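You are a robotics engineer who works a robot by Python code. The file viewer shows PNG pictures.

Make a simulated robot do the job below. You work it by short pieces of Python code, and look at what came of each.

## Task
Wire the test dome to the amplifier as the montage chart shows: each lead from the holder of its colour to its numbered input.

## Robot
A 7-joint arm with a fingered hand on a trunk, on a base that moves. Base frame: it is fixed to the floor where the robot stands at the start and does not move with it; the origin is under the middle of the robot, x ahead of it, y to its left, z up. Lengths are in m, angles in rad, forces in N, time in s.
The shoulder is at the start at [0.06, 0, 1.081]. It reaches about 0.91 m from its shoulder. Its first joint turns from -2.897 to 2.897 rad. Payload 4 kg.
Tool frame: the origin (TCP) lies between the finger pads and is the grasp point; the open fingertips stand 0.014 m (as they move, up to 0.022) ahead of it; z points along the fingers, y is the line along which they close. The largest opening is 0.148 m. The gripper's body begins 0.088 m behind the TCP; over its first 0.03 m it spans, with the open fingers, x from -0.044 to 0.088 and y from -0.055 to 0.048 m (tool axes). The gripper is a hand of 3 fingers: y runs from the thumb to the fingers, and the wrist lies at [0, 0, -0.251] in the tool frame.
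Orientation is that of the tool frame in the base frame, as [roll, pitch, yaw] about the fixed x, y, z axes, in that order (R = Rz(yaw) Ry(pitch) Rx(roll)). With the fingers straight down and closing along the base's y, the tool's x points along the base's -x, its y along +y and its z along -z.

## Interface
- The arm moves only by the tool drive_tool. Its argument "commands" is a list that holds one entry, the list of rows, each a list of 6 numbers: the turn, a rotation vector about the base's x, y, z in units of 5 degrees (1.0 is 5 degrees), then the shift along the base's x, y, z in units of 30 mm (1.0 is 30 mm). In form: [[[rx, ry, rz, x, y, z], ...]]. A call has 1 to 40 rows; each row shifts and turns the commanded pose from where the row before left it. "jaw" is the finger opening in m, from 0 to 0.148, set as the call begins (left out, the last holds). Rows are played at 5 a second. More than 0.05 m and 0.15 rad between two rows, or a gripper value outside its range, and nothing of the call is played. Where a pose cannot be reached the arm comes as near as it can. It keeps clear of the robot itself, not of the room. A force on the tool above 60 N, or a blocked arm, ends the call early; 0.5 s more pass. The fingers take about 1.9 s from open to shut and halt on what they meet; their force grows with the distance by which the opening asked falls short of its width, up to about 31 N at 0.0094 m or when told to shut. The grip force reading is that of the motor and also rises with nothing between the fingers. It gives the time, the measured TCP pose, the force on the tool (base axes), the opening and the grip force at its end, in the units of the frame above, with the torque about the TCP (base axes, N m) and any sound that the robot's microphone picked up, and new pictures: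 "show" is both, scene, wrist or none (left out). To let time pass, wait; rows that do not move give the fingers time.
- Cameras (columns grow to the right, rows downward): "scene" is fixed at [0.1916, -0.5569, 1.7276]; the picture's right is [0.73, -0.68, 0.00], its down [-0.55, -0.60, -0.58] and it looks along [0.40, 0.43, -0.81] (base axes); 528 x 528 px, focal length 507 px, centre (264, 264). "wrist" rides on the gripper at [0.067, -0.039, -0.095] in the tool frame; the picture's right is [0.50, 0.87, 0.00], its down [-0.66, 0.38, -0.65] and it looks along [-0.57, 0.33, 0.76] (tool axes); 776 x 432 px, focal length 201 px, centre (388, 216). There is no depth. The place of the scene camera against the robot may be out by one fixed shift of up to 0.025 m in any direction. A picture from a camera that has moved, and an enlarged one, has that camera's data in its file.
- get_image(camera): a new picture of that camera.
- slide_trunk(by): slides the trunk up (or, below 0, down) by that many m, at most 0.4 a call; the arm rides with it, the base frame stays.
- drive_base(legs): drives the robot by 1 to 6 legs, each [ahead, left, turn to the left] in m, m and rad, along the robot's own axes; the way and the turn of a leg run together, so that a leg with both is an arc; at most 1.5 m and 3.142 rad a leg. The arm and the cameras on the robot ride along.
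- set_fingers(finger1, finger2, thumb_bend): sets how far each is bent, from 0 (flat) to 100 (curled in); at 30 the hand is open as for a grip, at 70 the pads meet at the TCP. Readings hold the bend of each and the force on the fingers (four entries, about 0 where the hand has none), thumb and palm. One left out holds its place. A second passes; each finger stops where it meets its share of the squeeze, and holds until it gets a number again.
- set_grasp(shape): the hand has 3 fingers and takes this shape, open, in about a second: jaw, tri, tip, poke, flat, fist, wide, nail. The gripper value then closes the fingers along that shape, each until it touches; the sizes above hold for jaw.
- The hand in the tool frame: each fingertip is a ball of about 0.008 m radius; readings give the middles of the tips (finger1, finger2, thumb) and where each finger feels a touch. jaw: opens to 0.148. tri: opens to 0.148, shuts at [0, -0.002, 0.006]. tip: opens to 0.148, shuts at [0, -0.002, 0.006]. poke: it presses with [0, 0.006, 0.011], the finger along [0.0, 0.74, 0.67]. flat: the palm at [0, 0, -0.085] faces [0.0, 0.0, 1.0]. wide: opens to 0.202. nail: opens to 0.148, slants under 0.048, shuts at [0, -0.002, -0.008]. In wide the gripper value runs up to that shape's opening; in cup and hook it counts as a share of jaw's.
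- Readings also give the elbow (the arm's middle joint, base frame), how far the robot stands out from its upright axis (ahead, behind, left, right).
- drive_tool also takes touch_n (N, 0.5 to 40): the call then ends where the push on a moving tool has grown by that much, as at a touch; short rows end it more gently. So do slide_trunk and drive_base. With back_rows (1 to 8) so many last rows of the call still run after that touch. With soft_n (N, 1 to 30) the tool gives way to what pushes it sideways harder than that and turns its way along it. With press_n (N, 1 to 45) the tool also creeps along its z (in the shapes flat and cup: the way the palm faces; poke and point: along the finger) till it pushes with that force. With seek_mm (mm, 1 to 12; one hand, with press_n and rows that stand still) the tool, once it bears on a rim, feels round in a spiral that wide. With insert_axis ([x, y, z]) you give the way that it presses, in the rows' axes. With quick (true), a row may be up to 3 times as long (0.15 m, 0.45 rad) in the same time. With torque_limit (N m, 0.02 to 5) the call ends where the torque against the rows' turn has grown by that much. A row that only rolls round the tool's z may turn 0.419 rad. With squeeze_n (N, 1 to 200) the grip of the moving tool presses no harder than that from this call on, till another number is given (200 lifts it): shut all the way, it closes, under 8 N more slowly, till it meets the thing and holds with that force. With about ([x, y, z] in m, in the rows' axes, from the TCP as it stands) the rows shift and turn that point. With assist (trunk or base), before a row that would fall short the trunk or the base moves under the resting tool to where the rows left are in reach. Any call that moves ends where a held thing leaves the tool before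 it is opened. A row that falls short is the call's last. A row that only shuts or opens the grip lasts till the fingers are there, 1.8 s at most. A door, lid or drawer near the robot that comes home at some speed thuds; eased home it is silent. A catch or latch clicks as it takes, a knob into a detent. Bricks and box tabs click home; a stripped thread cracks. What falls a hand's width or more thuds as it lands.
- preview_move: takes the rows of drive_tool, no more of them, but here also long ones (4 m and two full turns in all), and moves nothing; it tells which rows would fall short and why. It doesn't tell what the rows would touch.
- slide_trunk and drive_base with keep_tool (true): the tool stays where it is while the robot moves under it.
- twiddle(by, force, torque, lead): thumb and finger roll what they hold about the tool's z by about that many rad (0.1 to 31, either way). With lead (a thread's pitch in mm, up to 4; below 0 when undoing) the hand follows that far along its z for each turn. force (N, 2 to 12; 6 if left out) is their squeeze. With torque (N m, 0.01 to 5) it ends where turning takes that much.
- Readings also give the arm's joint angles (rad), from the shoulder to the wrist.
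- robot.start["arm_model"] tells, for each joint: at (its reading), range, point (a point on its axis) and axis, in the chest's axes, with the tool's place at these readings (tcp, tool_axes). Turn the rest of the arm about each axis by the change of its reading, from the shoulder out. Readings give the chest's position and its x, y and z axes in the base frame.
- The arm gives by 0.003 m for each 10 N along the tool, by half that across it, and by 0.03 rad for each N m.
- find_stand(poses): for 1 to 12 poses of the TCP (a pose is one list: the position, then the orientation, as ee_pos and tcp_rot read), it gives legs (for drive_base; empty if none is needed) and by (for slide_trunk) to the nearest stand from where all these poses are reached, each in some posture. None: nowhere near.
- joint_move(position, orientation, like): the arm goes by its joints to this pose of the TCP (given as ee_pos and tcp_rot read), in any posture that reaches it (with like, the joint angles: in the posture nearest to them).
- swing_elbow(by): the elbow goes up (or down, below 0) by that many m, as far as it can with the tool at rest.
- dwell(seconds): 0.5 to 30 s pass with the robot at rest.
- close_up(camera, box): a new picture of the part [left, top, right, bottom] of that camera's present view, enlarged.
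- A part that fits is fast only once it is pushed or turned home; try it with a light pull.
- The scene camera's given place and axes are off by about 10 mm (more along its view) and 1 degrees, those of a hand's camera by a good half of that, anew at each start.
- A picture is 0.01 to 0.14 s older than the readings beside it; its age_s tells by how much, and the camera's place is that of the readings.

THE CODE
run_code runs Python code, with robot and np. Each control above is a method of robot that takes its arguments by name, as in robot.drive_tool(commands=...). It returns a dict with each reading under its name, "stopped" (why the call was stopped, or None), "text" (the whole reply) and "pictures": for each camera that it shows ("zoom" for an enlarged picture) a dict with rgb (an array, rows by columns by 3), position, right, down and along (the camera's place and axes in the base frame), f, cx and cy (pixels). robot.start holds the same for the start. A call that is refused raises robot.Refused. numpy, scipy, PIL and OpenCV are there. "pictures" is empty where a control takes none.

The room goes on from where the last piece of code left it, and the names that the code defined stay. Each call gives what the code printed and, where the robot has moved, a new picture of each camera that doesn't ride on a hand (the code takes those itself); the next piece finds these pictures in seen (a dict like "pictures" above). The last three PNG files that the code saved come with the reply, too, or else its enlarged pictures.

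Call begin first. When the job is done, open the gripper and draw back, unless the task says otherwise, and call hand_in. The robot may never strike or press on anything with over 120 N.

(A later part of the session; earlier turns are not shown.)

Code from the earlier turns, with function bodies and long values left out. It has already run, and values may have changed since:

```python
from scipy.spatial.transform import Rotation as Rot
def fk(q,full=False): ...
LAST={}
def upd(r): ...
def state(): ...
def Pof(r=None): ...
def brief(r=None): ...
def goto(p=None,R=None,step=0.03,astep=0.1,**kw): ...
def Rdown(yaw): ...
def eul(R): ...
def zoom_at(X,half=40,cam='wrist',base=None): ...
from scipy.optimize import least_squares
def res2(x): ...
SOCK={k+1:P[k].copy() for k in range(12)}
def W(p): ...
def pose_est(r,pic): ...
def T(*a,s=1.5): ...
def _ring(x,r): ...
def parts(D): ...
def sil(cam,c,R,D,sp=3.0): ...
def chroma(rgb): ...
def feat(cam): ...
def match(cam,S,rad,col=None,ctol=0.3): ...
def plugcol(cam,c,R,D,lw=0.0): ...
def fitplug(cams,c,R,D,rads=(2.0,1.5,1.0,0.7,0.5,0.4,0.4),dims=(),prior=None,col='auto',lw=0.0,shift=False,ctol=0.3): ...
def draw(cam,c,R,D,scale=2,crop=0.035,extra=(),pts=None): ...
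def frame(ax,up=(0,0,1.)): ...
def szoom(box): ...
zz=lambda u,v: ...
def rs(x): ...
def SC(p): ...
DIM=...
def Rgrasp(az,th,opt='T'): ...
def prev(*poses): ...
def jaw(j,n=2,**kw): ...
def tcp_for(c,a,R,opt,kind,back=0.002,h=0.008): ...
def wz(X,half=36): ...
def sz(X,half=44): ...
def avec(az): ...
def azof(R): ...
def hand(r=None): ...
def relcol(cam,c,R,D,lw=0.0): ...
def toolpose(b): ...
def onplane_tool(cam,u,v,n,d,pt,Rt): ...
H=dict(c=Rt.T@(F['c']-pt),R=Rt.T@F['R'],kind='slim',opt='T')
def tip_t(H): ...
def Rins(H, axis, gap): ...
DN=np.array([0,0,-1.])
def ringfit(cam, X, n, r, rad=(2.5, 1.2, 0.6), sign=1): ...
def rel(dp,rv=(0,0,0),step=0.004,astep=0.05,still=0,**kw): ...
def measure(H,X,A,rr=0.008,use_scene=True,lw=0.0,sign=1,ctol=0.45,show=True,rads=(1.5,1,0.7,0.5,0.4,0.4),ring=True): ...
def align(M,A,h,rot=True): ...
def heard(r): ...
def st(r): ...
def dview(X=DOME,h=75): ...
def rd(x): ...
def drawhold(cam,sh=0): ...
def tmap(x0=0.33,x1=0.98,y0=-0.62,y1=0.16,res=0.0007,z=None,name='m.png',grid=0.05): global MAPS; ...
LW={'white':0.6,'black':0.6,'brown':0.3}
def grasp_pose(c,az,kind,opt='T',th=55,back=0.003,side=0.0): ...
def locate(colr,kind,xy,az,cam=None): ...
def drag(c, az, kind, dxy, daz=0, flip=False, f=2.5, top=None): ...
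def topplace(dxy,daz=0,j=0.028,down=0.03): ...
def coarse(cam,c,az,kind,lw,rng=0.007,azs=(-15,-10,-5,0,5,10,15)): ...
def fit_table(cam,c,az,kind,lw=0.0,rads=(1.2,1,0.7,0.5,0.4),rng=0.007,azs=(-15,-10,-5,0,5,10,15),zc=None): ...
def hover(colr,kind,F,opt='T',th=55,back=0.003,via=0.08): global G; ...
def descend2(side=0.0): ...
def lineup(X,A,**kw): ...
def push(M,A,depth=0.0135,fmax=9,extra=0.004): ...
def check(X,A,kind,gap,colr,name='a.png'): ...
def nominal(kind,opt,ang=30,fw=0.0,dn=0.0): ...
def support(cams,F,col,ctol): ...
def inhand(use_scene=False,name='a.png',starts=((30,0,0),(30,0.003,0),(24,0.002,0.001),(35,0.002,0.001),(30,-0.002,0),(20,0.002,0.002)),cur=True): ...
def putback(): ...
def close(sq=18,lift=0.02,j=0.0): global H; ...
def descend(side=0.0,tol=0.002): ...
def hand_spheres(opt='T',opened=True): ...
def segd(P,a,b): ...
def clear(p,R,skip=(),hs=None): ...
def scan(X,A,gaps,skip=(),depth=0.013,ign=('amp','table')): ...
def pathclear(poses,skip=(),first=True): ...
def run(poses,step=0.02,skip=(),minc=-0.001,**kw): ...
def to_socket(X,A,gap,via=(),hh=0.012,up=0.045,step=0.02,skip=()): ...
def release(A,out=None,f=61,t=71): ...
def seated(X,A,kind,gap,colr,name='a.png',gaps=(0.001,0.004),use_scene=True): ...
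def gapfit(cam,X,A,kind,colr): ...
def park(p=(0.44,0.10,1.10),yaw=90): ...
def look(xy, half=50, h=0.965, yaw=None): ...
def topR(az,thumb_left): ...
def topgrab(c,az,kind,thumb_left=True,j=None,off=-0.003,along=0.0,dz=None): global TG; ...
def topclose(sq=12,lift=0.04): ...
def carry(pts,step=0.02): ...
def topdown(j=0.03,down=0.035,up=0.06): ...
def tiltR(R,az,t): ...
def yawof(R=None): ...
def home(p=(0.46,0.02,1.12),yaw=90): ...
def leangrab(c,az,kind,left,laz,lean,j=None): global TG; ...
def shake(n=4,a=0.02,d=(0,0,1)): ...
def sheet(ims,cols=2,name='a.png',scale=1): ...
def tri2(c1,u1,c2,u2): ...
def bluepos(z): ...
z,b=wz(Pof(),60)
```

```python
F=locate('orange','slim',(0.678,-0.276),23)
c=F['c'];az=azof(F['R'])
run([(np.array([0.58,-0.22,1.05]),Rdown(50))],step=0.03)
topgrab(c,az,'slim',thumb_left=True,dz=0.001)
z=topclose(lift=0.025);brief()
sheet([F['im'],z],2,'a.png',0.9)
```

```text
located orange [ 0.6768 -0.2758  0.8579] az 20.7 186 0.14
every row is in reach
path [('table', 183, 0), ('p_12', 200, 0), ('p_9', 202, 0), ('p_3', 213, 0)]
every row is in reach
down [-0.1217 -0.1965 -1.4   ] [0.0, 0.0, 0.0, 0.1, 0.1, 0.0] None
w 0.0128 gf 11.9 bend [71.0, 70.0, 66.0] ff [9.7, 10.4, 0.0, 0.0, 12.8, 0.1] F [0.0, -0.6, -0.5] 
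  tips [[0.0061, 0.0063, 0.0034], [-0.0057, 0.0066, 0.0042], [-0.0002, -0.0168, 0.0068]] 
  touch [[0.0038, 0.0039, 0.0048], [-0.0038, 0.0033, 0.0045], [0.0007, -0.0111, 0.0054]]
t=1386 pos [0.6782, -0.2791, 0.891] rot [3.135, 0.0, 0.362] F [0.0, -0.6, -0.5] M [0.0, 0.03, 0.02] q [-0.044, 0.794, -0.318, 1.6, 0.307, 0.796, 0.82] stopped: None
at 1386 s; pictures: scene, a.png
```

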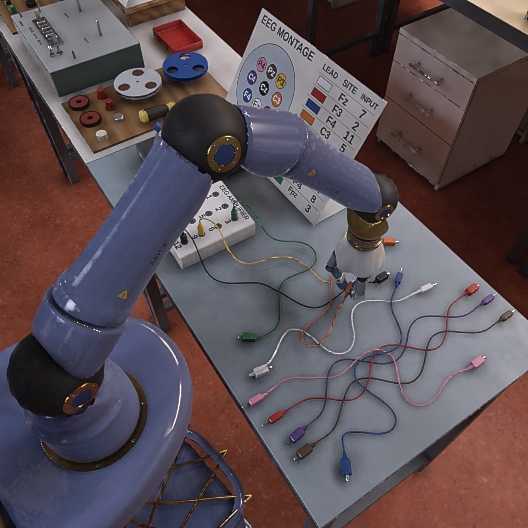

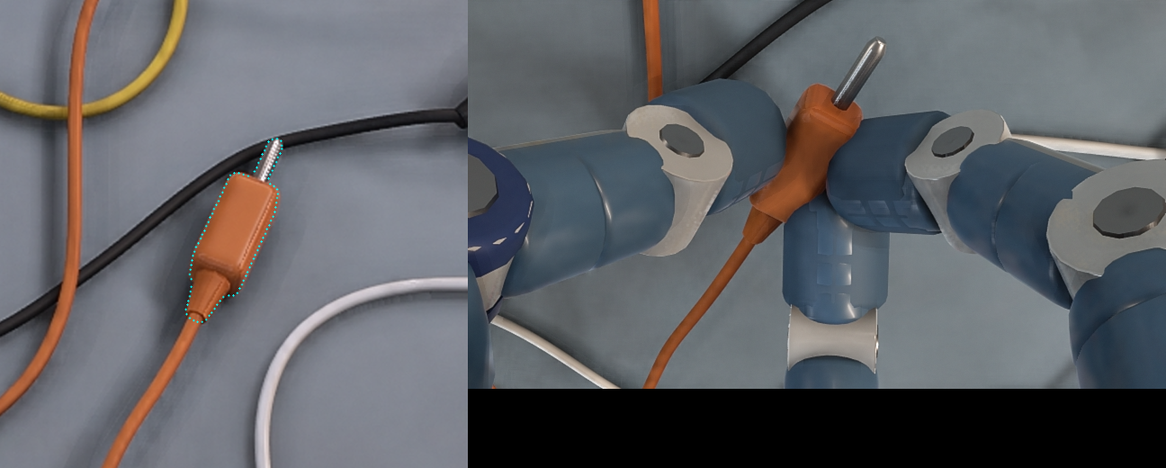

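```python
carry([(0.65,-0.30,0.90,10),(0.605,-0.318,0.895,-5)],step=0.012)
topdown(j=0.028,down=0.04)
home((0.45,-0.08,1.12))
tmap(0.42,0.80,-0.45,-0.10,0.0006)
```

```text
every row is in reach
path [('table', 25, 0), ('chart', 126, 0), ('amp', 212, 0), ('p_3', 230, 0)]
placed at [0.6058, -0.3193, 0.8655] True [10.2, 11.0, 0.1, 0.1, 13.2, 0.0]
t=1402 pos [0.4498, -0.0808, 1.1198] rot [3.14, 0.0, 1.572] F [0.6, -0.7, -0.5] M [0.0, 0.01, 0.0] q [-0.372, -0.143, 0.005, 2.135, -0.002, 1.148, 0.387] stopped: None
at 1402 s; pictures: scene, m.png
```

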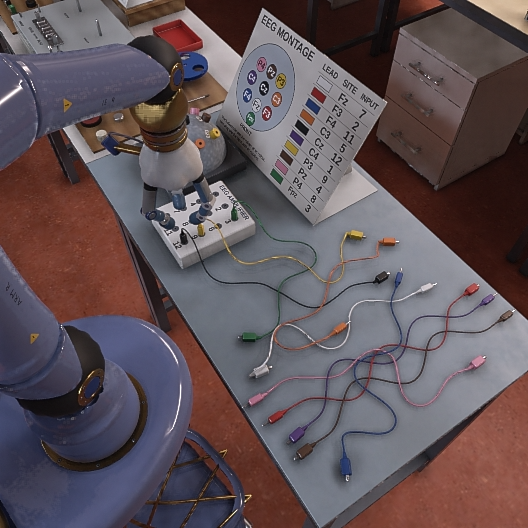

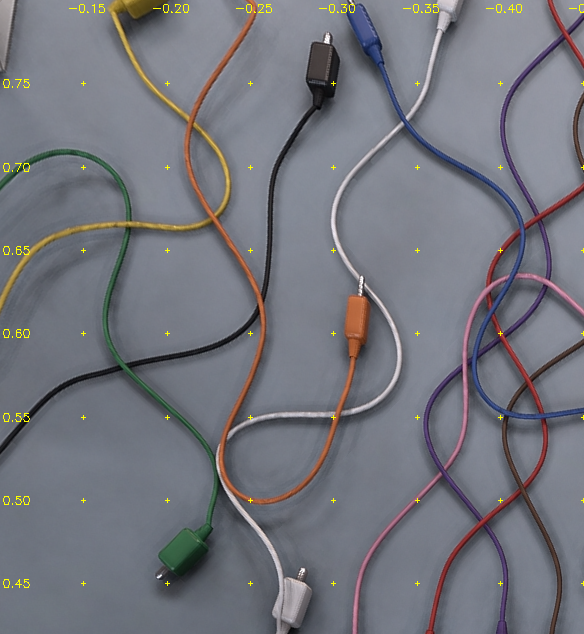

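```python
F=locate('orange','slim',(0.608,-0.314),-6)
run([(np.array([0.56,-0.28,1.06]),Rgrasp(-5,30))],step=0.03)
hover('orange','slim',F)
descend(side=0.003,tol=0.003)
close(sq=20,j=0.006,lift=0.012)
inhand(name='b.png');brief()
```

```text
located orange [ 0.6087 -0.3142  0.8579] az -6.9 205 0.12
every row is in reach
path [('table', 189, 0), ('p_12', 194, 0), ('p_9', 202, 0), ('amp', 220, 0)]
would fall short: row 1, 2 (row 1: joint 4 at its end (1 is at the shoulder); short by 0.052 m and 0.244 rad; another posture of the arm reaches the last pose; with assist the robot looks for a place from which the rows are in reach)
Traceback (most recent call last):
  File "code148", line 3, in <module>
    hover('orange','slim',F)
    ~~~~~^^^^^^^^^^^^^^^^^^^
  File "code53", line 26, in hover
    if not txt.startswith('every'): raise Exception('reach')
                                    ^^^^^^^^^^^^^^^^^^^^^^^^
Exception: reach
at 1409 s; pictures: scene, 1610_zoom.png
```

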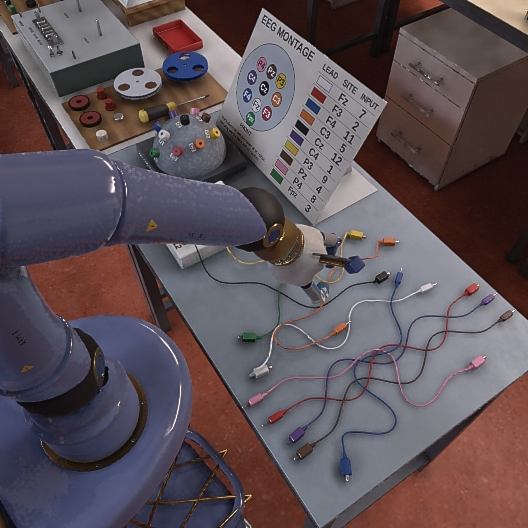

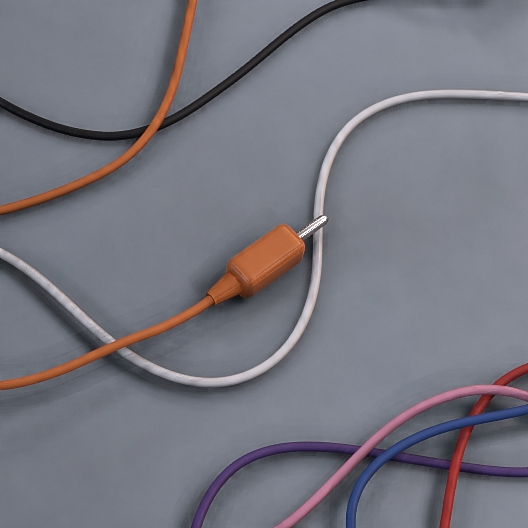

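```python
def base_to(x,y,**kw):
    bx,by,bh=LAST['robot x, y, heading'];d=np.array([x-bx,y-by]);c_,s_=np.cos(bh),np.sin(bh)
    r=upd(robot.drive_base(legs=[[float(c_*d[0]+s_*d[1]),float(-s_*d[0]+c_*d[1]),0.0]],**kw));print('base',r['robot x, y, heading'],r['stopped'],r['ee_pos']);return r
base_to(0.04,-0.02)
run([(np.array([0.54,-0.27,1.03]),Rgrasp(-5,45))],step=0.03)
hover('orange','slim',F)
descend(side=0.003,tol=0.003)
close(sq=20,j=0.006,lift=0.012)
inhand(name='b.png');brief()
```

```text
base [0.0404, -0.0156, 0.014] None [0.4855, -0.1044, 1.0581]
every row is in reach
path [('p_12', 156, 0), ('table', 157, 0), ('p_9', 162, 0), ('amp', 175, 0)]
every row is in reach
t=1416 pos [0.5797, -0.3103, 0.8917] rot [-2.178, -0.003, -1.693] F [-0.8, -0.2, 0.2] M [0.0, 0.02, 0.04] q [-1.41, -1.435, -1.951, 2.089, -2.637, 0.471, -1.911] stopped: None
wrist [ 0.6093 -0.3152  0.858 ] az -7.6 121 0.11 diff [ 0.6342 -0.9526  0.0311] cam-ee [ 0.2277  0.3518 -0.3949]
touch dz -1.5 xy [-1.7315  0.2371] [0.4, 0.9, 0.0, 0.0, 0.1, 0.1] [-0.2, 0.4, 1.6] [[0.0211, 0.0162, 0.0113], [-0.0209, 0.0163, 0.0104], None]
w 0.0084 gf 7.1 bend [68.0, 68.0, 68.0] ff [5.9, 6.0, 0.1, 0.1, 1.0, 0.0] F [0.1, -0.7, 0.3] 
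  tips [[0.0127, 0.0028, 0.0062], [-0.0125, 0.0029, 0.0066], [0.0005, -0.0057, 0.0024]] 
  touch [[0.0059, 0.0034, 0.0058], [-0.0064, 0.0033, 0.005], [-0.0004, -0.001, 0.0072]]
w 0.007 gf 5.3 bend [68.0, 68.0, 69.0] ff [6.1, 6.2, 0.0, 0.1, 2.2, 0.0] F [-0.3, 0.5, 0.4] 
  tips [[0.0127, 0.0028, 0.0062], [-0.0109, 0.0031, 0.0048], [0.0005, -0.0057, 0.0024]] 
  touch [[0.0065, 0.0032, 0.0062], [-0.0065, 0.0035, 0.0048], [-0.0003, -0.0013, 0.0067]]
inhand [ 0.2743  3.0598 11.4399] [ 0.029  -0.5442  0.8384] fw 7.9 dn 8.8 ang 33.0 support 108 rms 0.09
t=1422 pos [0.6047, -0.3106, 0.8819] rot [-2.18, -0.002, -1.701] F [-0.3, 0.5, 0.4] M [-0.01, -0.06, -0.02] q [-1.497, -1.417, -1.967, 2.018, -2.644, 0.468, -1.854] stopped: None
at 1422 s; pictures: scene, a.png, b.png
```

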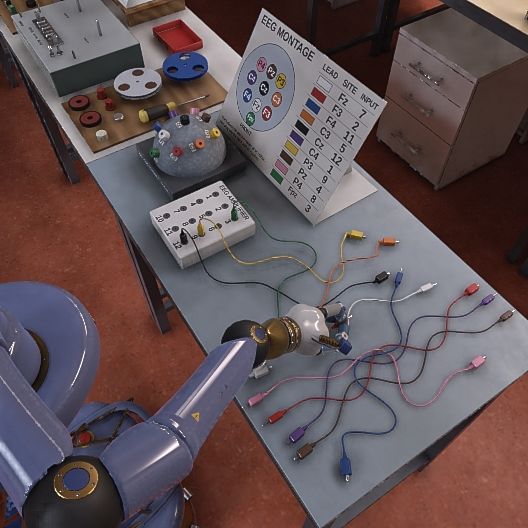

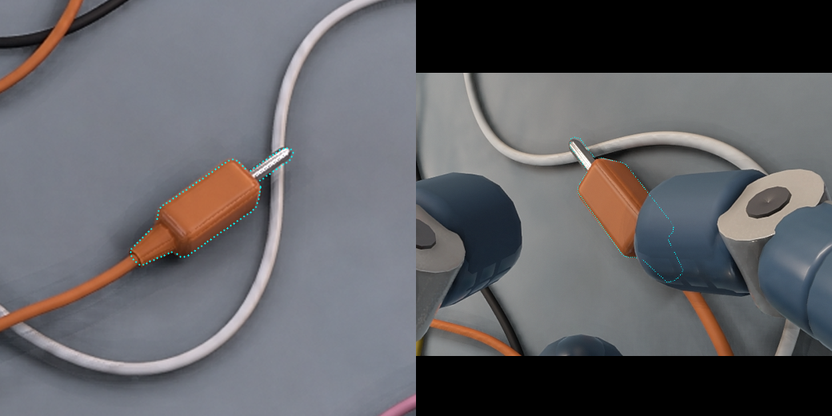

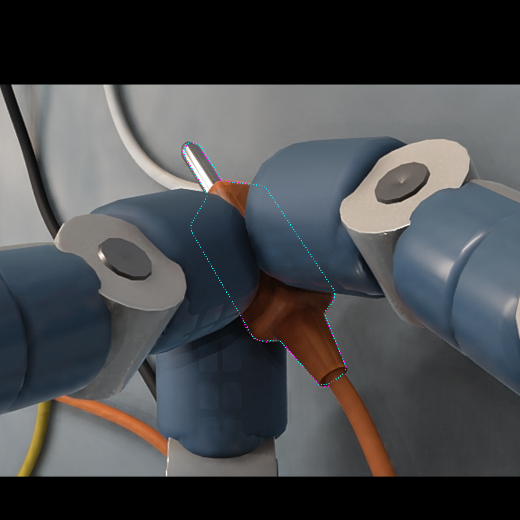

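```python
rel([0,0.025,0],step=0.006)
def grip_rep(fit=True):
    r=LAST;t=r.get('touch') or [None]*3
    if fit: inhand(name='b.png',starts=())
    a=H['R'][:,0];g=np.array([0,1.,0]);g=g-a*(g@a);g/=np.linalg.norm(g)
    print('  t=%.0f'%r['time_s'],'bend',r['bend'],'ff',[r['finger forces'][i] for i in (0,1,4)],'w',r['grip_width'],'contacts (along, below centre) mm',[None if x is None else (round(float((x-H['c'])@a*1e3),1),round(float((x-H['c'])@g*1e3),1)) for x in t])
grip_rep()
for f in (70,72,74):
    upd(robot.set_fingers(finger1=f,finger2=f,thumb_bend=68));print(f);grip_rep()
```

```text
inhand [ 0.2637  2.3867 11.2165] [ 0.0244 -0.556   0.8308] fw 8.0 dn 8.2 ang 33.8 support 109 rms 0.09
  t=1424 bend [68.0, 69.0, 68.0] ff [5.7, 5.8, 1.6] w 0.0089 contacts (along, below centre) mm [(-3.4, -3.5), (-4.9, -4.2), (-2.3, -5.3)]
70
inhand [ 1.0392  3.7605 11.0268] [ 0.018  -0.6014  0.7988] fw 6.6 dn 9.6 ang 37.0 support 33 rms 0.09
  t=1425 bend [65.0, 65.0, 68.0] ff [9.7, 9.7, 0.0] w 0.0101 contacts (along, below centre) mm [(-4.8, 5.0), (-5.2, 3.8), None]
72
inhand [ 0.6641  2.8075 12.473 ] [-0.0087 -0.5385  0.8426] fw 9.0 dn 9.1 ang 32.6 support 114 rms 0.09
  t=1426 bend [67.0, 68.0, 67.0] ff [3.6, 3.5, 0.0] w 0.0048 contacts (along, below centre) mm [(-4.1, -1.6), (-4.5, -3.1), None]
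74
inhand [ 0.1385  2.2241 12.6008] [ 0.0122 -0.567   0.8236] fw 9.1 dn 9.0 ang 34.5 support 112 rms 0.10
  t=1427 bend [68.0, 68.0, 67.0] ff [7.9, 7.8, 0.0] w 0.0035 contacts (along, below centre) mm [(-4.5, -3.0), (-4.3, -3.7), None]
at 1427 s; pictures: scene, b.png
```

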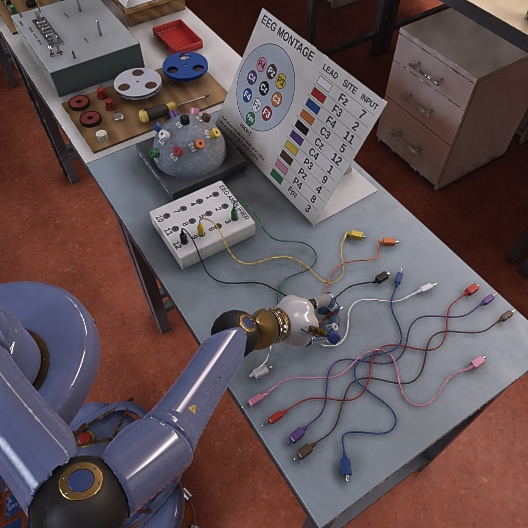

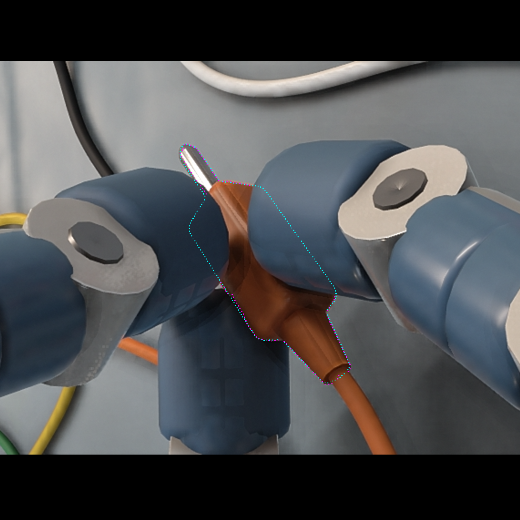

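```python
for f in (76,78,80):
    upd(robot.set_fingers(finger1=f,finger2=f,thumb_bend=68));print(f,LAST['fingertips']);grip_rep()
upd(robot.dwell(seconds=15));grip_rep()
```

```text
76 [[0.0121, 0.0029, 0.0067], [-0.011, 0.0019, 0.0064], [-0.0001, -0.0115, 0.0046]]
inhand [ 0.1591  2.0056 12.4395] [ 0.0135 -0.5765  0.817 ] fw 9.0 dn 8.8 ang 35.2 support 111 rms 0.10
  t=1428 bend [68.0, 69.0, 67.0] ff [9.1, 9.0, 0.0] w 0.0036 contacts (along, below centre) mm [(-5.5, -3.2), (-4.7, -3.3), None]
78 [[0.0121, 0.0029, 0.0067], [-0.0107, 0.0014, 0.0059], [-0.0001, -0.0115, 0.0046]]
inhand [ 0.0434  1.4538 12.4394] [ 0.0149 -0.5852  0.8108] fw 9.2 dn 8.5 ang 35.8 support 111 rms 0.10
  t=1428 bend [68.0, 69.0, 67.0] ff [8.8, 8.8, 0.0] w 0.0029 contacts (along, below centre) mm [(-5.1, -3.1), (-5.8, -3.0), None]
80 [[0.0126, 0.0013, 0.0058], [-0.0107, 0.0014, 0.0059], [-0.0001, -0.0115, 0.0046]]
inhand [-0.0042  0.7491 12.2154] [ 0.012  -0.5891  0.8079] fw 9.4 dn 7.8 ang 36.1 support 106 rms 0.09
  t=1429 bend [68.0, 69.0, 67.0] ff [8.7, 8.6, 0.0] w 0.0027 contacts (along, below centre) mm [(-4.7, -3.6), (-5.1, -3.2), None]
inhand [ 0.0366  0.6918 12.1443] [ 0.0119 -0.5902  0.8072] fw 9.4 dn 7.7 ang 36.2 support 107 rms 0.09
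  t=1444 bend [68.0, 69.0, 67.0] ff [8.8, 8.6, 0.0] w 0.0027 contacts (along, below centre) mm [(-5.7, -3.8), (-5.9, -3.8), None]
at 1444 s; pictures: scene, b.png
```

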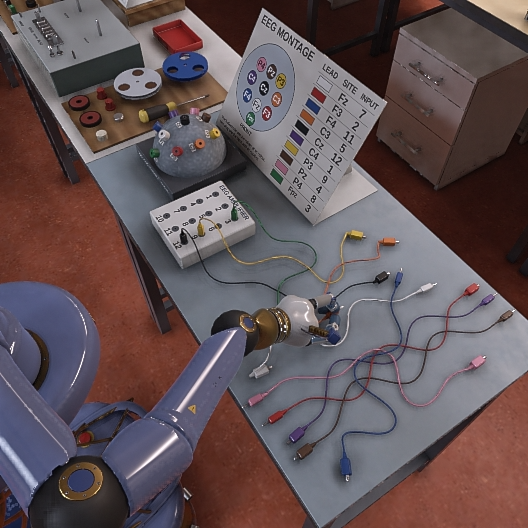

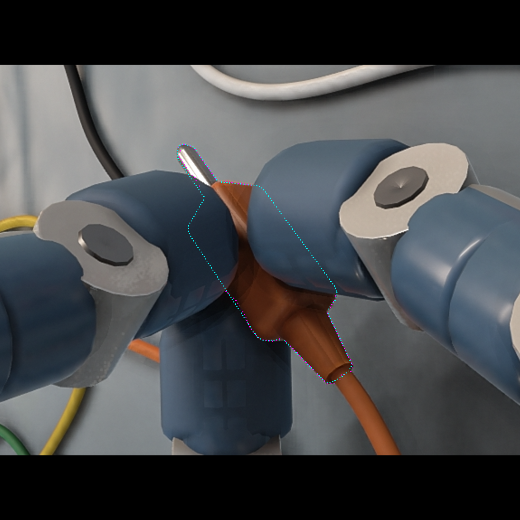

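```python
r=rel([0,0,-0.016],step=0.0015,touch_n=2.0);st(r);rel([0,0,0.002])
jaw(0.026,5);rel([0,0,0.03],step=0.008)
r=rel([0,0,0],still=1,squeeze_n=200)
for f in (58,60,62,64,66,68,70):
    r=upd(robot.set_fingers(finger1=f,finger2=f,thumb_bend=f));print(f,r['bend'],np.round(np.array(r['fingertips'])*1e3,1).tolist(),r['finger forces'])
for j in (0.03,0.022,0.018,0.014,0.010):
    r=jaw(j,4);print(j,r['bend'],np.round(np.array(r['fingertips'])*1e3,1).tolist())
```

```text
[0.6055, -0.2861, 0.8654] Fm None [8.8, 8.6, 0.0, 0.1, 0.0, 0.0] None []
58 [57.0, 57.0, 58.0] [[27.9, 16.2, 5.5], [-26.3, 15.7, 5.6], [0.7, -32.1, 5.8]] [0.1, 0.1, 0.0, 0.0, 0.0, 0.0]
60 [60.0, 60.0, 60.0] [[23.0, 12.8, 5.8], [-22.9, 13.1, 6.2], [0.7, -27.3, 6.1]] [0.0, 0.1, 0.0, 0.0, 0.0, 0.1]
62 [62.0, 62.0, 63.0] [[19.1, 10.2, 5.5], [-19.6, 11.2, 5.8], [-0.1, -23.2, 5.8]] [0.0, 0.0, 0.1, 0.1, 0.1, 0.0]
64 [64.0, 64.0, 65.0] [[16.2, 9.3, 6.2], [-17.3, 9.8, 5.9], [0.4, -18.8, 6.1]] [0.1, 0.0, 0.0, 0.1, 0.1, 0.0]
66 [66.0, 66.0, 67.0] [[13.4, 8.5, 6.5], [-13.4, 8.1, 5.8], [0.1, -14.7, 6.1]] [0.0, 0.0, 0.1, 0.0, 0.0, 0.0]
68 [68.0, 68.0, 68.0] [[9.7, 6.7, 5.8], [-9.0, 6.2, 5.5], [0.3, -11.5, 6.0]] [0.0, 0.0, 0.0, 0.0, 0.0, 0.0]
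70 [69.0, 69.0, 70.0] [[8.9, 4.0, 5.7], [-7.9, 4.5, 5.8], [0.1, -9.0, 7.1]] [0.0, 0.1, 0.0, 0.1, 0.0, 0.1]
0.03 [62.0, 62.0, 62.0] [[19.7, 12.1, 6.2], [-20.0, 11.9, 6.1], [-0.4, -23.4, 5.7]]
0.022 [64.0, 64.0, 64.0] [[16.1, 9.0, 5.6], [-15.8, 9.3, 6.2], [0.0, -18.7, 6.5]]
0.018 [65.0, 65.0, 65.0] [[15.1, 9.2, 6.0], [-14.4, 9.7, 6.1], [0.1, -15.7, 5.7]]
0.014 [67.0, 67.0, 66.0] [[11.1, 7.4, 6.0], [-13.4, 7.5, 5.7], [-0.2, -14.4, 5.7]]
0.01 [67.0, 68.0, 68.0] [[10.6, 6.7, 6.5], [-11.3, 6.5, 5.9], [0.5, -12.7, 6.3]]
at 1465 s; pictures: scene
```

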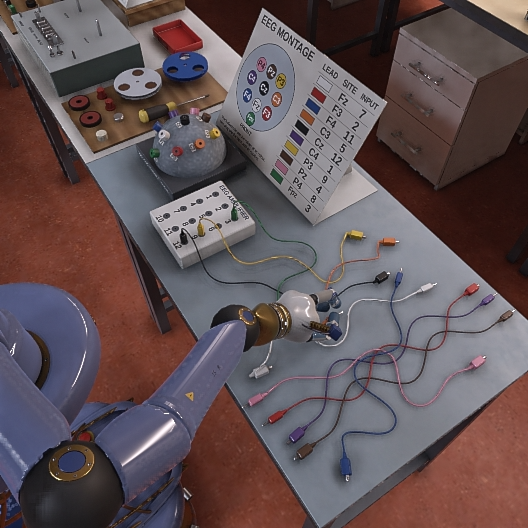

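```python
def setf(f,t,f2=None): return upd(robot.set_fingers(finger1=f,finger2=f if f2 is None else f2,thumb_bend=t))
def refit():
    F=G['F'];z,b=wz(F['c'],45);pt,Rt=toolpose(b);F2=fit_table(z,F['c'],azof(F['R']),G['kind'],lw=LW.get(G['colr'],0),rng=0.006,azs=(-8,-4,0,4,8));print('lies',F2['c'],azof(F2['R']),F2['n'],F2['rms'])
    G.update(F=F2,pt=pt,Rt=Rt);return draw(z,F2['c'],F2['R'],F2['D'],crop=0.05)
def close2(pre=65,f=78,t=66,lift=0.015):
    global H
    setf(pre,pre-2);r=rel([0,0,-0.005],step=0.001,touch_n=3.5);print('2nd touch %.1f'%((Pof()-G['pg'])[2]*1e3),r['finger forces'],r['stopped'] is not None)
    setf(f,t);rel([0,0,lift],step=0.005)
    c,R=nominal(G['kind'],G['opt'],90-G['th']-2,G['back']-0.002)
    H=dict(c=c,R=R,kind=G['kind'],opt=G['opt'],colr=G['colr'])
jaw(0.026,3)
G['F']['c']=G['F']['c']+[0,0.025,0]
pg,Rg=grasp_pose(G['F']['c'],azof(G['F']['R']),'slim');goto(pg-Rg[:,2]*0.032+[0,0,0.002],Rg,step=0.01)
im=refit()
descend()
close2()
inhand(name='b.png');grip_rep(False);print(LAST['fingertips'])
sheet([im],1,'a.png',0.7)
```

```text
lies [ 0.6146 -0.2898  0.858 ] -9.739295385481354 150 0.09811725302711606
touch dz -1.2 xy [-2.5649 -0.868 ] [0.7, 1.4, 0.0, 0.0, 0.0, 0.0] [0.0, 0.2, 3.0] [[0.0213, 0.0161, 0.0109], [-0.0208, 0.0169, 0.0114], None]
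2nd touch -1.5 [2.4, 2.9, 0.1, 0.0, 0.0, 0.1] True
inhand [-0.8291  5.8967 10.3512] [-0.0386 -0.6195  0.7841] fw 4.5 dn 11.1 ang 38.4 support 37 rms 0.13
  t=1475 bend [69.0, 70.0, 66.0] ff [9.9, 9.9, 0.0] w 0.0065 contacts (along, below centre) mm [(-2.5, -7.4), (-2.3, -6.9), None]
[[0.012, 0.0019, 0.0042], [-0.011, 0.0024, 0.0035], [0.0004, -0.0161, 0.0058]]
at 1475 s; pictures: scene, b.png, a.png
```

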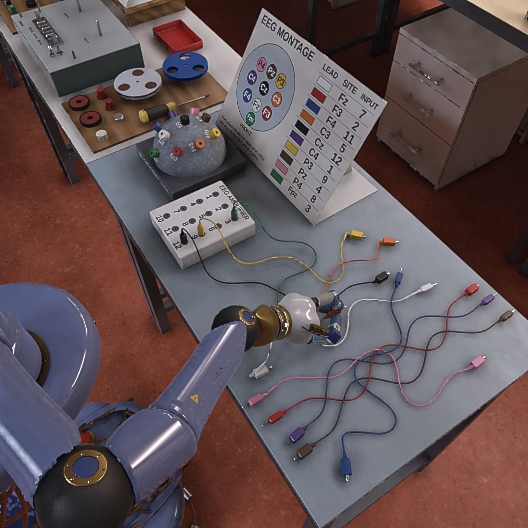

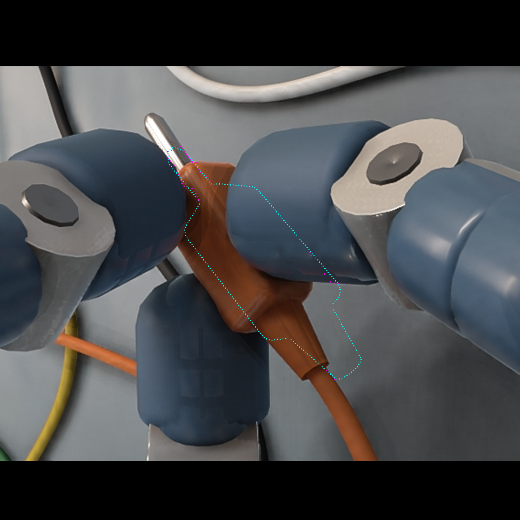

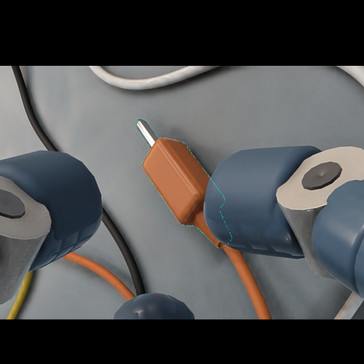

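```python
def qscore(cam,c,R,D,col,ctol=0.4,sg=0.6):
    ppm=cam['f']/((c-cam['position'])@cam['along'])*1e-3
    S=sil(cam,c,R,D,sp=max(2,1.0*ppm));o,w=match(cam,S,max(2,1.0*ppm),col,ctol)
    return (w*np.exp(-0.5*(o/ppm/sg)**2)*np.where(S[:,0]==1,1.0,1)).sum()
def inhand2(name='a.png',grid=True,use_scene=False):
    D=DIM[H['kind']];b=robot.get_image(camera='wrist')['pictures']['wrist'];pt,Rt=toolpose(b)
    cs=[W(zoom_at(pt+Rt@H['c'],48,base=W(b)))]
    if use_scene: cs.append(sz(pt+Rt@H['c'],44))
    F0=G['F'];cam0=F0['data'][0][0];col=plugcol(cam0,F0['c'],F0['R'],D,LW.get(H['colr'],0))
    cands=[(H['c'],H['R'])]
    if grid:
        L=[]
        for ang in (26,32,38,44):
            for fw in (-0.002,0,0.002,0.004,0.006):
                for dn in np.arange(-0.009,0.0011,0.0015):
                    c_,R_=nominal(H['kind'],'T',ang,fw,dn);L.append((qscore(cs[0],pt+Rt@c_,Rt@R_,D,col),c_,R_))
        L.sort(key=lambda t:-t[0]);cands+=[(c_,R_) for s,c_,R_ in L[:5]]
    best=(-1,)
    for c_,R_ in cands:
        F=fitplug(cs,pt+Rt@c_,Rt@R_,D,col=col,shift=0.0015 if use_scene else False,rads=(1.5,1,0.7,0.5,0.4),ctol=0.4,prior=(0.002,0.15));s=support(cs,F,col,0.4)
        if s>best[0]:best=(s,F)
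    s,F=best;H.update(c=Rt.T@(F['c']-pt),R=Rt.T@F['R'],sup=s);a=H['R'][:,0];g=np.array([0,1.,0]);g=g-a*(g@a);g/=np.linalg.norm(g)
    print('inhand',H['c']*1e3,a,'fw %.1f dn %.1f ang %.1f'%(H['c']@a*1e3,H['c']@g*1e3,np.degrees(np.arccos(a[2]))),'support %.0f'%s,'rms %.2f'%F['rms'])
    sheet([draw(cm,F['c']+F['sh'][i],F['R'],F['D'],pts=F['data'][i][2],crop=0.04) for i,cm in enumerate(cs)],len(cs),name);grip_rep(False)
import time;t0=time.time();inhand2();print(time.time()-t0)
upd(robot.dwell(seconds=20));inhand2(grid=False)
```

```text
inhand [0.708  0.3424 8.2239] [ 0.096  -0.6431  0.7598] fw 6.1 dn 5.6 ang 40.6 support 135 rms 0.10
  t=1475 bend [69.0, 70.0, 66.0] ff [9.9, 9.9, 0.0] w 0.0065 contacts (along, below centre) mm [(-3.5, -1.2), (-4.9, -2.1), None]
3.8973214626312256
inhand [0.8426 0.2706 7.9847] [ 0.0945 -0.6422  0.7607] fw 6.0 dn 5.4 ang 40.5 support 136 rms 0.10
  t=1495 bend [69.0, 70.0, 66.0] ff [9.9, 9.9, 0.0] w 0.0065 contacts (along, below centre) mm [(-3.2, -0.3), (-4.7, -0.6), None]
at 1495 s; pictures: scene, a.png
```

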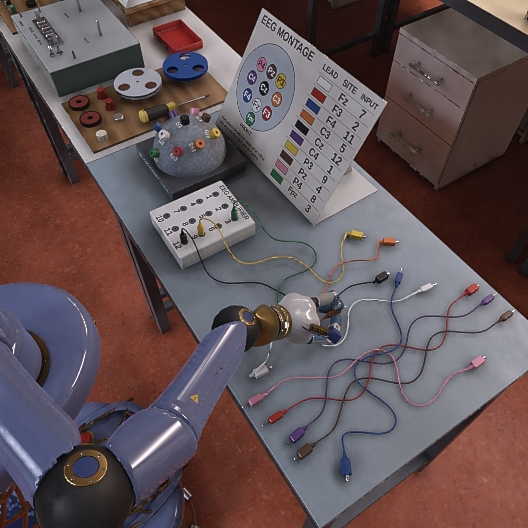

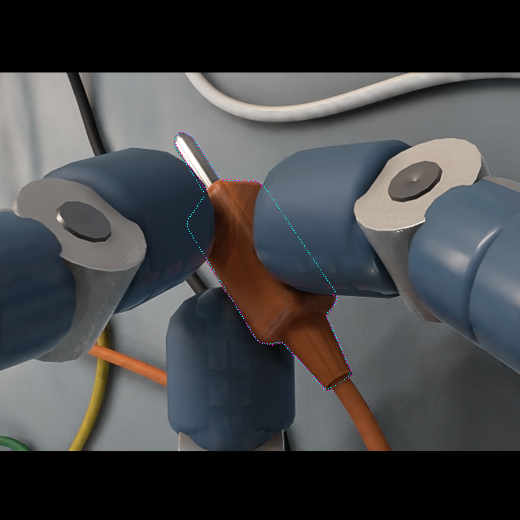

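```python
for t in (68,69):
    r=upd(robot.set_fingers(thumb_bend=t));print(t,r['fingertips'][2]);grip_rep(False)
inhand2(grid=False)
scan(SOCK[5],DN,[-150,-135,-120,-105,-60,-30,0])
```

```text
68 [0.0001, -0.0108, 0.0057]
  t=1496 bend [69.0, 69.0, 68.0] ff [10.0, 9.9, 1.5] w 0.0031 contacts (along, below centre) mm [(-4.1, -0.1), (-5.2, -1.0), (4.8, -2.8)]
69 [0.0003, -0.0095, 0.006]
  t=1497 bend [69.0, 69.0, 69.0] ff [9.8, 9.7, 1.6] w 0.0033 contacts (along, below centre) mm [(-3.1, 1.1), (-5.4, 0.1), (3.8, -2.0)]
inhand [0.148  2.3873 8.922 ] [ 0.1451 -0.674   0.7244] fw 4.9 dn 7.7 ang 43.6 support 100 rms 0.11
  t=1497 bend [69.0, 69.0, 69.0] ff [9.8, 9.7, 1.6] w 0.0033 contacts (along, below centre) mm [(-2.0, -0.8), (-4.9, -2.5), (4.7, -3.9)]
-150 [('p_3', 3.6), ('p_9', 36.5), ('h_orange', 60.9)] amp 5.0
-135 [('p_3', 9.2), ('p_9', 39.9), ('h_orange', 42.1)] amp 5.0
-120 [('p_3', 13.8), ('h_orange', 28.0), ('p_9', 35.4)] amp 5.0
-105 [('p_3', 20.7), ('h_orange', 24.0), ('h_yellow', 29.6)] amp 5.0
-60 [('h_red', -11.7), ('dome', 3.7), ('p_9', 19.5)] amp 5.0
-30 [('p_9', 17.0), ('p_3', 34.8), ('p_12', 46.3)] amp 5.0
0 [('p_9', 21.5), ('p_12', 22.8), ('p_3', 26.8)] amp 5.0
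at 1497 s; pictures: scene, a.png
```

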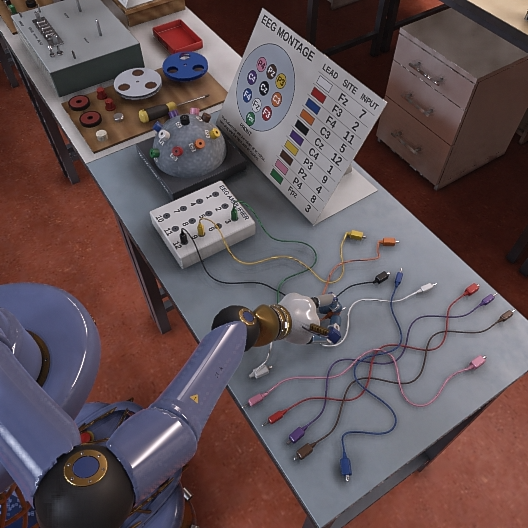

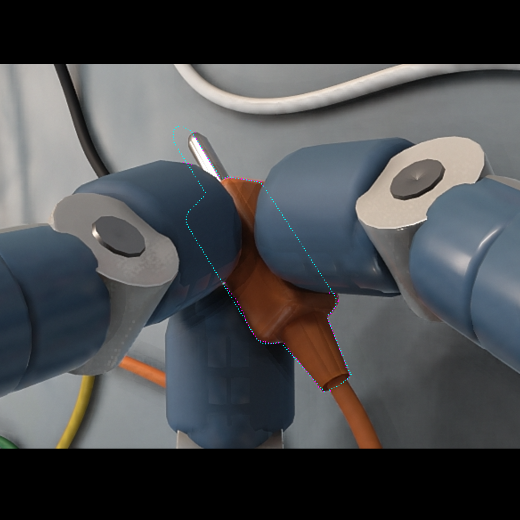

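```python
inhand2()
scan(SOCK[5],DN,[-150,-135,-120,-105,-60,-30,0])
```

```text
inhand [0.4867 3.0344 9.1808] [ 0.0981 -0.5752  0.8121] fw 5.8 dn 7.8 ang 35.7 support 122 rms 0.09
  t=1497 bend [69.0, 69.0, 69.0] ff [9.8, 9.7, 1.6] w 0.0033 contacts (along, below centre) mm [(-2.4, -1.6), (-4.7, -2.4), (4.3, -5.2)]
-150 [('p_3', 7.0), ('p_9', 37.4), ('h_orange', 63.5)] amp 6.0
-135 [('p_3', 10.6), ('p_9', 38.6), ('h_orange', 50.1)] amp 6.0
-120 [('p_3', 14.9), ('p_9', 33.8), ('h_orange', 40.8)] amp 6.0
-105 [('p_3', 21.3), ('p_9', 29.2), ('h_orange', 32.6)] amp 6.0
-60 [('h_red', 3.7), ('p_9', 16.4), ('dome', 21.4)] amp 6.0
-30 [('p_9', 17.0), ('p_3', 33.2), ('p_12', 49.5)] amp 6.0
0 [('p_9', 20.1), ('p_12', 21.0), ('p_3', 23.7)] amp 6.0
at 1497 s; pictures: a.png
```

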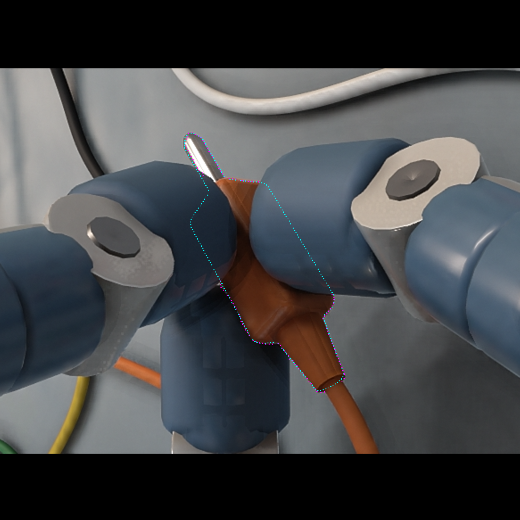

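```python
via=[(np.array((0.60,-0.27,0.96)),Rgrasp(0,50)),(np.array((0.60,-0.16,1.01)),Rgrasp(35,15)),(np.array((0.595,-0.04,1.03)),Rgrasp(60,-25))]
to_socket(SOCK[5],DN,avec(-115),via=via,step=0.02)
inhand2(name='b.png')
```

```text
path [('table', 19, 0), ('p_3', 24, 4), ('amp', 31, 4), ('p_9', 37, 4)]
would fall short: row 2, 3, 4 (row 2: joint 3, 5 at its end (1 is at the shoulder); short by 0.053 m and 0.384 rad; another posture of the arm reaches the last pose; with assist the robot looks for a place from which the rows are in reach)
Traceback (most recent call last):
  File "code159", line 2, in <module>
    to_socket(SOCK[5],DN,avec(-115),via=via,step=0.02)
    ~~~~~~~~~^^^^^^^^^^^^^^^^^^^^^^^^^^^^^^^^^^^^^^^^^
  File "code69", line 22, in to_socket
    run(list(via)+[(pi_-A*up,Ri)],step,skip);print('F',LAST['wrist_force'])
    ~~~^^^^^^^^^^^^^^^^^^^^^^^^^^^^^^^^^^^^^
  File "code69", line 13, in run
    if not txt.startswith('every'): raise Exception('reach')
                                    ^^^^^^^^^^^^^^^^^^^^^^^^
Exception: reach
at 1497 s; pictures: scene
```

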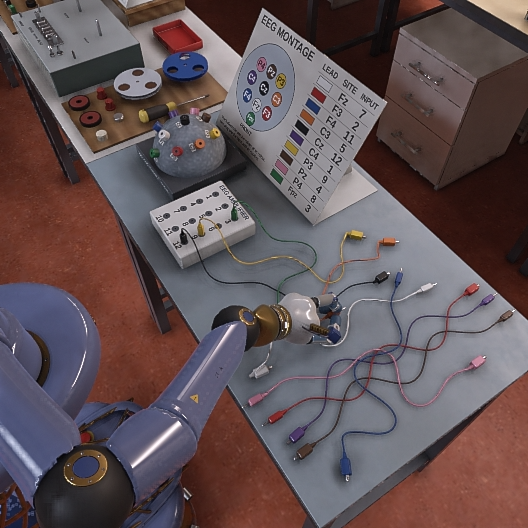

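```python
print([(j['range']) for j in robot.start['arm_model']['joints']] if 'joints' in robot.start['arm_model'] else robot.start['arm_model'])
run([(np.array((0.62,-0.28,0.93)),Rgrasp(-8,55))],step=0.01)
r=upd(robot.swing_elbow(by=0.3));brief();print(r['elbow']);grip_rep(False)
Ri=Rins(H,DN,avec(-115));pi_=SOCK[5]-DN*0.012-Ri@tip_t(H)
print(prev(*via,(pi_+[0,0,0.045],Ri),(pi_-[0,0,0.025],Ri)))
```

```text
{'at': [0.09006, -0.33842, -0.84456, 1.88286, -0.25168, 1.49103, -2.45603], 'range': [[-2.86234, 2.86234], [-1.46608, 2.05949], [-2.56563, 2.56563], [0.03491, 2.56563], [-2.86234, 2.86234], [-2.00713, 2.00713], [-3.00197, 3.00197]], 'point': [[0.0601, 0.0, -0.1617], [0.0601, 0.0, 0.0002], [0.0267, 0.003, 0.0954], [-0.0309, -0.0192, 0.3258], [0.0292, -0.107, 0.3527], [0.168, -0.2767, 0.3352], [0.168, -0.2767, 0.2652]], 'axis': [[-0.0001, 0.0, -1.0], [0.09, 0.9959, 0.0], [-0.3306, 0.0299, 0.9433], [0.7622, 0.5979, 0.2482], [0.6312, -0.7715, -0.0798], [0.774, 0.6332, 0.0], [-0.0001, 0.0, -1.0]], 'slides': [False, False, False, False, False, False, False], 'tcp': [0.168, -0.2766, 0.0845], 'tool_axes': [[-1.0, -0.0001, 0.0001], [-0.0001, 1.0, 0.0], [-0.0001, 0.0, -1.0]]}
every row is in reach
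path [('table', 16, 0), ('amp', 211, 0), ('chart', 217, 0), ('p_3', 225, 0)]
t=1499 pos [0.6208, -0.2794, 0.9303] rot [-2.18, 0.001, -1.713] F [0.3, 0.5, -0.4] M [-0.03, 0.02, 0.0] q [-1.658, -1.061, -2.089, 2.084, -2.838, 0.422, -1.286] stopped: None
[0.1618, -0.3138, 1.268]
  t=1499 bend [69.0, 69.0, 69.0] ff [9.8, 9.6, 1.7] w 0.0033 contacts (along, below centre) mm [(-3.4, -1.1), (-5.8, -2.4), (5.1, -4.4)]
would fall short: row 2, 3, 4, 5 (row 2: joint 3, 5 at its end (1 is at the shoulder); short by 0.053 m and 0.384 rad; another posture of the arm reaches the last pose; with assist the robot looks for a place from which the rows are in reach)
fingertips at the last pose, as now bent (base frame): [[0.603, 0.05, 0.912], [0.583, 0.061, 0.913], [0.597, 0.065, 0.904]]
at 1499 s; pictures: scene
```

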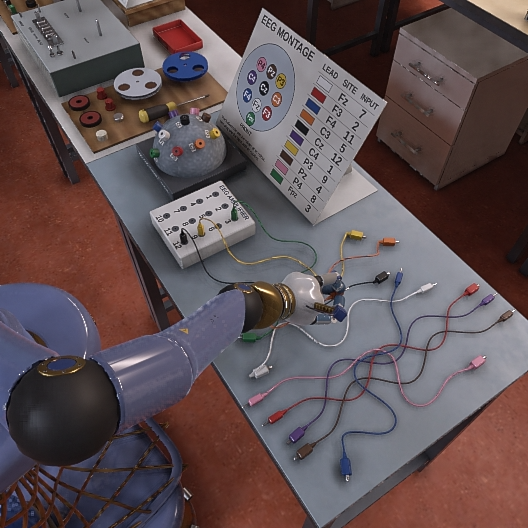

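```python
run([(np.array((0.61,-0.285,0.885)),Rgrasp(-8,55))],step=0.008)
r=rel([0,0,-0.022],step=0.0015,touch_n=2.0);st(r);rel([0,0,0.002])
setf(61,60);rel([0,0,0.03],step=0.008);goto(Pof()+[0,0,0.15],step=0.025)
QR=np.array(robot.start['arm_model']['range'])
def chest():
    return np.array(LAST['chest position']),np.array(LAST['chest axes']).T
def fkw(q,ch=None):
    c,B=ch or chest();p,R,ps,ax=fk(q,True);return c+B@p,B@R,c+ps@B.T
print(fkw(LAST['joint angles'])[0],Pof())
def ik(p,R,seed=None,ch=None,w=(0.15,0.1,0.5,0.05,0.25,0.05,0.05),pref=None):
    ch=ch or chest();p=np.array(p,float);d=ch[1].T@(p-R[:,2]*0.25-ch[0])-[0.06,0,0];q1=-np.arctan2(d[1],d[0])
    pref=np.array([q1,0.4,0,1.8,0,0.8,0]) if pref is None else np.array(pref,float);best=None
    seeds=[np.array(seed,float)] if seed is not None else [np.array([q1,0.4,0,1.8,q5,q6,q7]) for q5,q6 in ((0,1.0),(0.5,-0.5),(-0.5,-0.5),(1.2,0.8),(-1.2,0.8)) for q7 in (-2,0,2)]
    for s in seeds:
        def f(q):
            P,Rr,_=fkw(q,ch);return np.r_[(P-p)*300,Rot.from_matrix(Rr@R.T).as_rotvec()*60,(q-pref)*w,np.maximum(0,np.maximum(q-QR[:,1]+0.2,QR[:,0]+0.2-q))*3]
        o=least_squares(f,np.clip(s,QR[:,0]+0.03,QR[:,1]-0.03),bounds=(QR[:,0]+0.02,QR[:,1]-0.02),max_nfev=40)
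        if best is None or o.cost<best.cost:best=o
    return best.x,float(np.linalg.norm(best.fun[:3])/300),float(np.linalg.norm(best.fun[3:6])/60)
t0=time.time();print(ik([0.58,-0.29,0.97],Rgrasp(-8,55)),time.time()-t0);print(ik(pi_,Ri))
```

```text
every row is in reach
path [('table', 12, 0), ('amp', 210, 0), ('chart', 216, 0), ('p_3', 225, 0)]
[0.6106, -0.2855, 0.8634] Fm None [10.5, 9.2, 0.1, 0.0, 1.7, 0.0] stopped in row 15: the force on the tool changed by as much as was asked; the commanded pose now lies on the row's line, as far along as the tool got []
[ 0.6101 -0.2826  1.0334] [ 0.6087 -0.2826  1.0322]
(array([ 0.7618,  0.5498,  0.0301,  2.1857, -0.8357, -0.6375, -2.7896]), 2.466925711487718e-06, 3.6165529877457284e-05) 1.0414705276489258
(array([-0.3407,  1.0605, -0.0631,  0.992 , -0.2905,  1.6133,  2.4207]), 4.722779095641616e-07, 5.840013907414204e-06)
at 1509 s; pictures: scene
```

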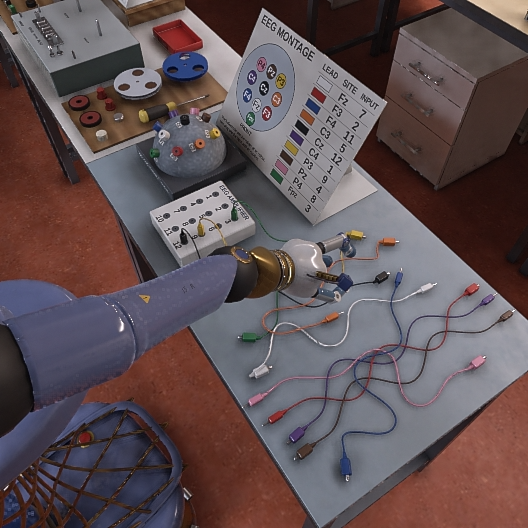

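```python
def jpath(q1,skip=(),q0=None,n=25):
    q0=np.array(LAST['joint angles']) if q0 is None else q0;worst={};P=[];el=9
    for t in np.linspace(0,1,n):
        p,R,ps=fkw(q0+(q1-q0)*t);P.append(p);el=min(el,ps[3][2],ps[5][2])
        for k,v in clear(p,R,skip).items():
            if t>0 and v<worst.get(k,9):worst[k]=v
    P=np.array(P);w=sorted((v,k) for k,v in worst.items())[:4]
    print('jpath',[(k,round(float(v)*1e3)) for v,k in w],'z %.2f..%.2f'%(P[:,2].min(),P[:,2].max()),'mid',np.round(P[n//2],2),'lowest elbow/wrist %.2f'%el);return w[0][0]
def jm(p,R,q=None,skip=(),minc=0.02,**kw):
    if q is None:
        q,e1,e2=ik(p,R,**kw)
        if e1>0.002 or e2>0.02: raise Exception('ik')
    print('q',np.round(q,2))
    if jpath(q,skip)<minc: raise Exception('clearance')
    r=upd(robot.joint_move(position=[float(x) for x in p],orientation=eul(R),like=[float(x) for x in q]));brief()
    if r['stopped']: raise Exception(r['stopped'])
goto([0.56,-0.25,1.16],step=0.03)
q,_,_=ik([0.52,-0.27,1.10],Rgrasp(-20,25));print(q);jpath(q)
```

```text
[0.6105 0.1522 0.0051 1.9368 0.1705 0.6342 2.7831]
jpath [('table', 229), ('p_9', 292), ('p_12', 297), ('p_3', 299)] z 1.10..1.24 mid [ 0.53 -0.35  1.23] lowest elbow/wrist 1.30
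at 1510 s; pictures: scene
```

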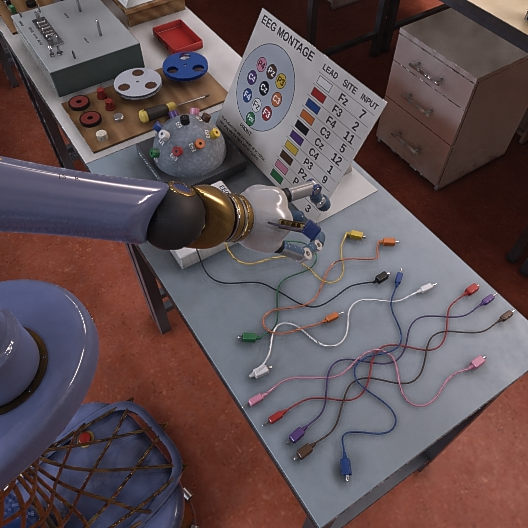

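```python
F=locate('orange','slim',(0.615,-0.287),-8)
pg,Rg=grasp_pose(F['c'],azof(F['R']),'slim')
ph=pg-Rg[:,2]*0.032+[0,0,0.002]
q,e1,e2=ik(ph+[0,0,0.08],Rg,seed=[0.7,0.5,0,2.1,0,-0.4,2.7]);print(q,e1,e2)
q2_,e1,e2=ik(pg,Rg,seed=q);print(q2_,e1,e2,fkw(q2_)[2][3])
jpath(q)
```

```text
located orange [ 0.615  -0.2871  0.8579] az -15.7 209 0.13
[ 1.1591  0.6138  0.6045  2.236  -0.1718 -0.5053  2.8149] 6.206640482649892e-06 9.2480878960373e-05
[ 0.9697  0.9058  0.4097  2.0855 -0.2215 -0.6755  2.8107] 2.1106210214885102e-06 5.098965411513343e-05 [ 0.2767 -0.2432  1.31  ]
jpath [('table', 92), ('p_9', 209), ('p_12', 214), ('p_3', 214)] z 0.97..1.19 mid [ 0.6  -0.22  1.11] lowest elbow/wrist 1.12
at 1510 s; pictures: 1718_zoom.png
```

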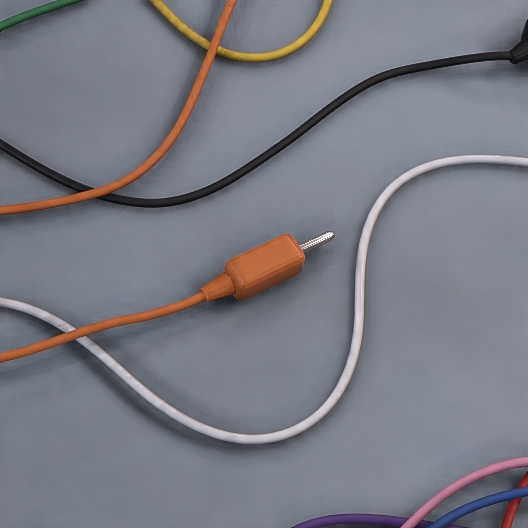

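```python
jm(ph+[0,0,0.14],Rg,q=ik(ph+[0,0,0.14],Rg,seed=q)[0])
hover('orange','slim',F)
descend()
close2(t=66);upd(robot.set_fingers(thumb_bend=68))
inhand2(name='b.png');brief()
```

```text
q [ 1.31  0.48  0.79  2.23 -0.12 -0.34  2.81]
jpath [('table', 144), ('p_9', 234), ('p_12', 237), ('p_3', 238)] z 1.03..1.19 mid [ 0.59 -0.23  1.13] lowest elbow/wrist 1.18
t=1514 pos [0.5862, -0.2801, 1.0322] rot [-2.182, 0.004, -1.846] F [-0.2, -0.8, -0.1] M [0.02, 0.0, -0.01] q [1.328, 0.483, 0.805, 2.222, -0.101, -0.33, 2.796] stopped: None
every row is in reach
t=1517 pos [0.5871, -0.2808, 0.8919] rot [-2.185, 0.008, -1.845] F [0.6, 0.5, -0.9] M [0.02, -0.02, 0.0] q [1.248, 0.929, 0.689, 2.187, -0.084, -0.648, 2.499] stopped: None
wrist [ 0.6134 -0.2887  0.8579] az -15.5 121 0.10 diff [-1.6412 -1.5173  0.0242] cam-ee [-0.6609  0.0126 -0.6434]
touch dz -1.3 xy [0.5267 0.3421] [0.8, 1.5, 0.0, 0.0, 0.0, 0.1] [0.5, 0.8, 2.5] [[0.0218, 0.017, 0.0106], [-0.0203, 0.0166, 0.0105], None]
2nd touch -1.6 [0.7, 1.6, 0.0, 0.0, 0.0, 0.1] True
inhand [-1.1624 -0.4329  7.392 ] [ 0.2203 -0.5598  0.7988] fw 5.9 dn 3.5 ang 37.0 support 132 rms 0.10
  t=1526 bend [70.0, 69.0, 66.0] ff [11.8, 11.8, 0.3] w 0.0031 contacts (along, below centre) mm [(-2.8, 1.1), (-4.7, -3.3), (5.9, -3.7)]
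t=1526 pos [0.6116, -0.2877, 0.8836] rot [-2.18, -0.004, -1.845] F [0.7, 0.7, -0.5] M [0.0, 0.01, -0.01] q [1.196, 0.972, 0.675, 2.098, -0.052, -0.625, 2.471] stopped: None
at 1526 s; pictures: scene, a.png, b.png
```

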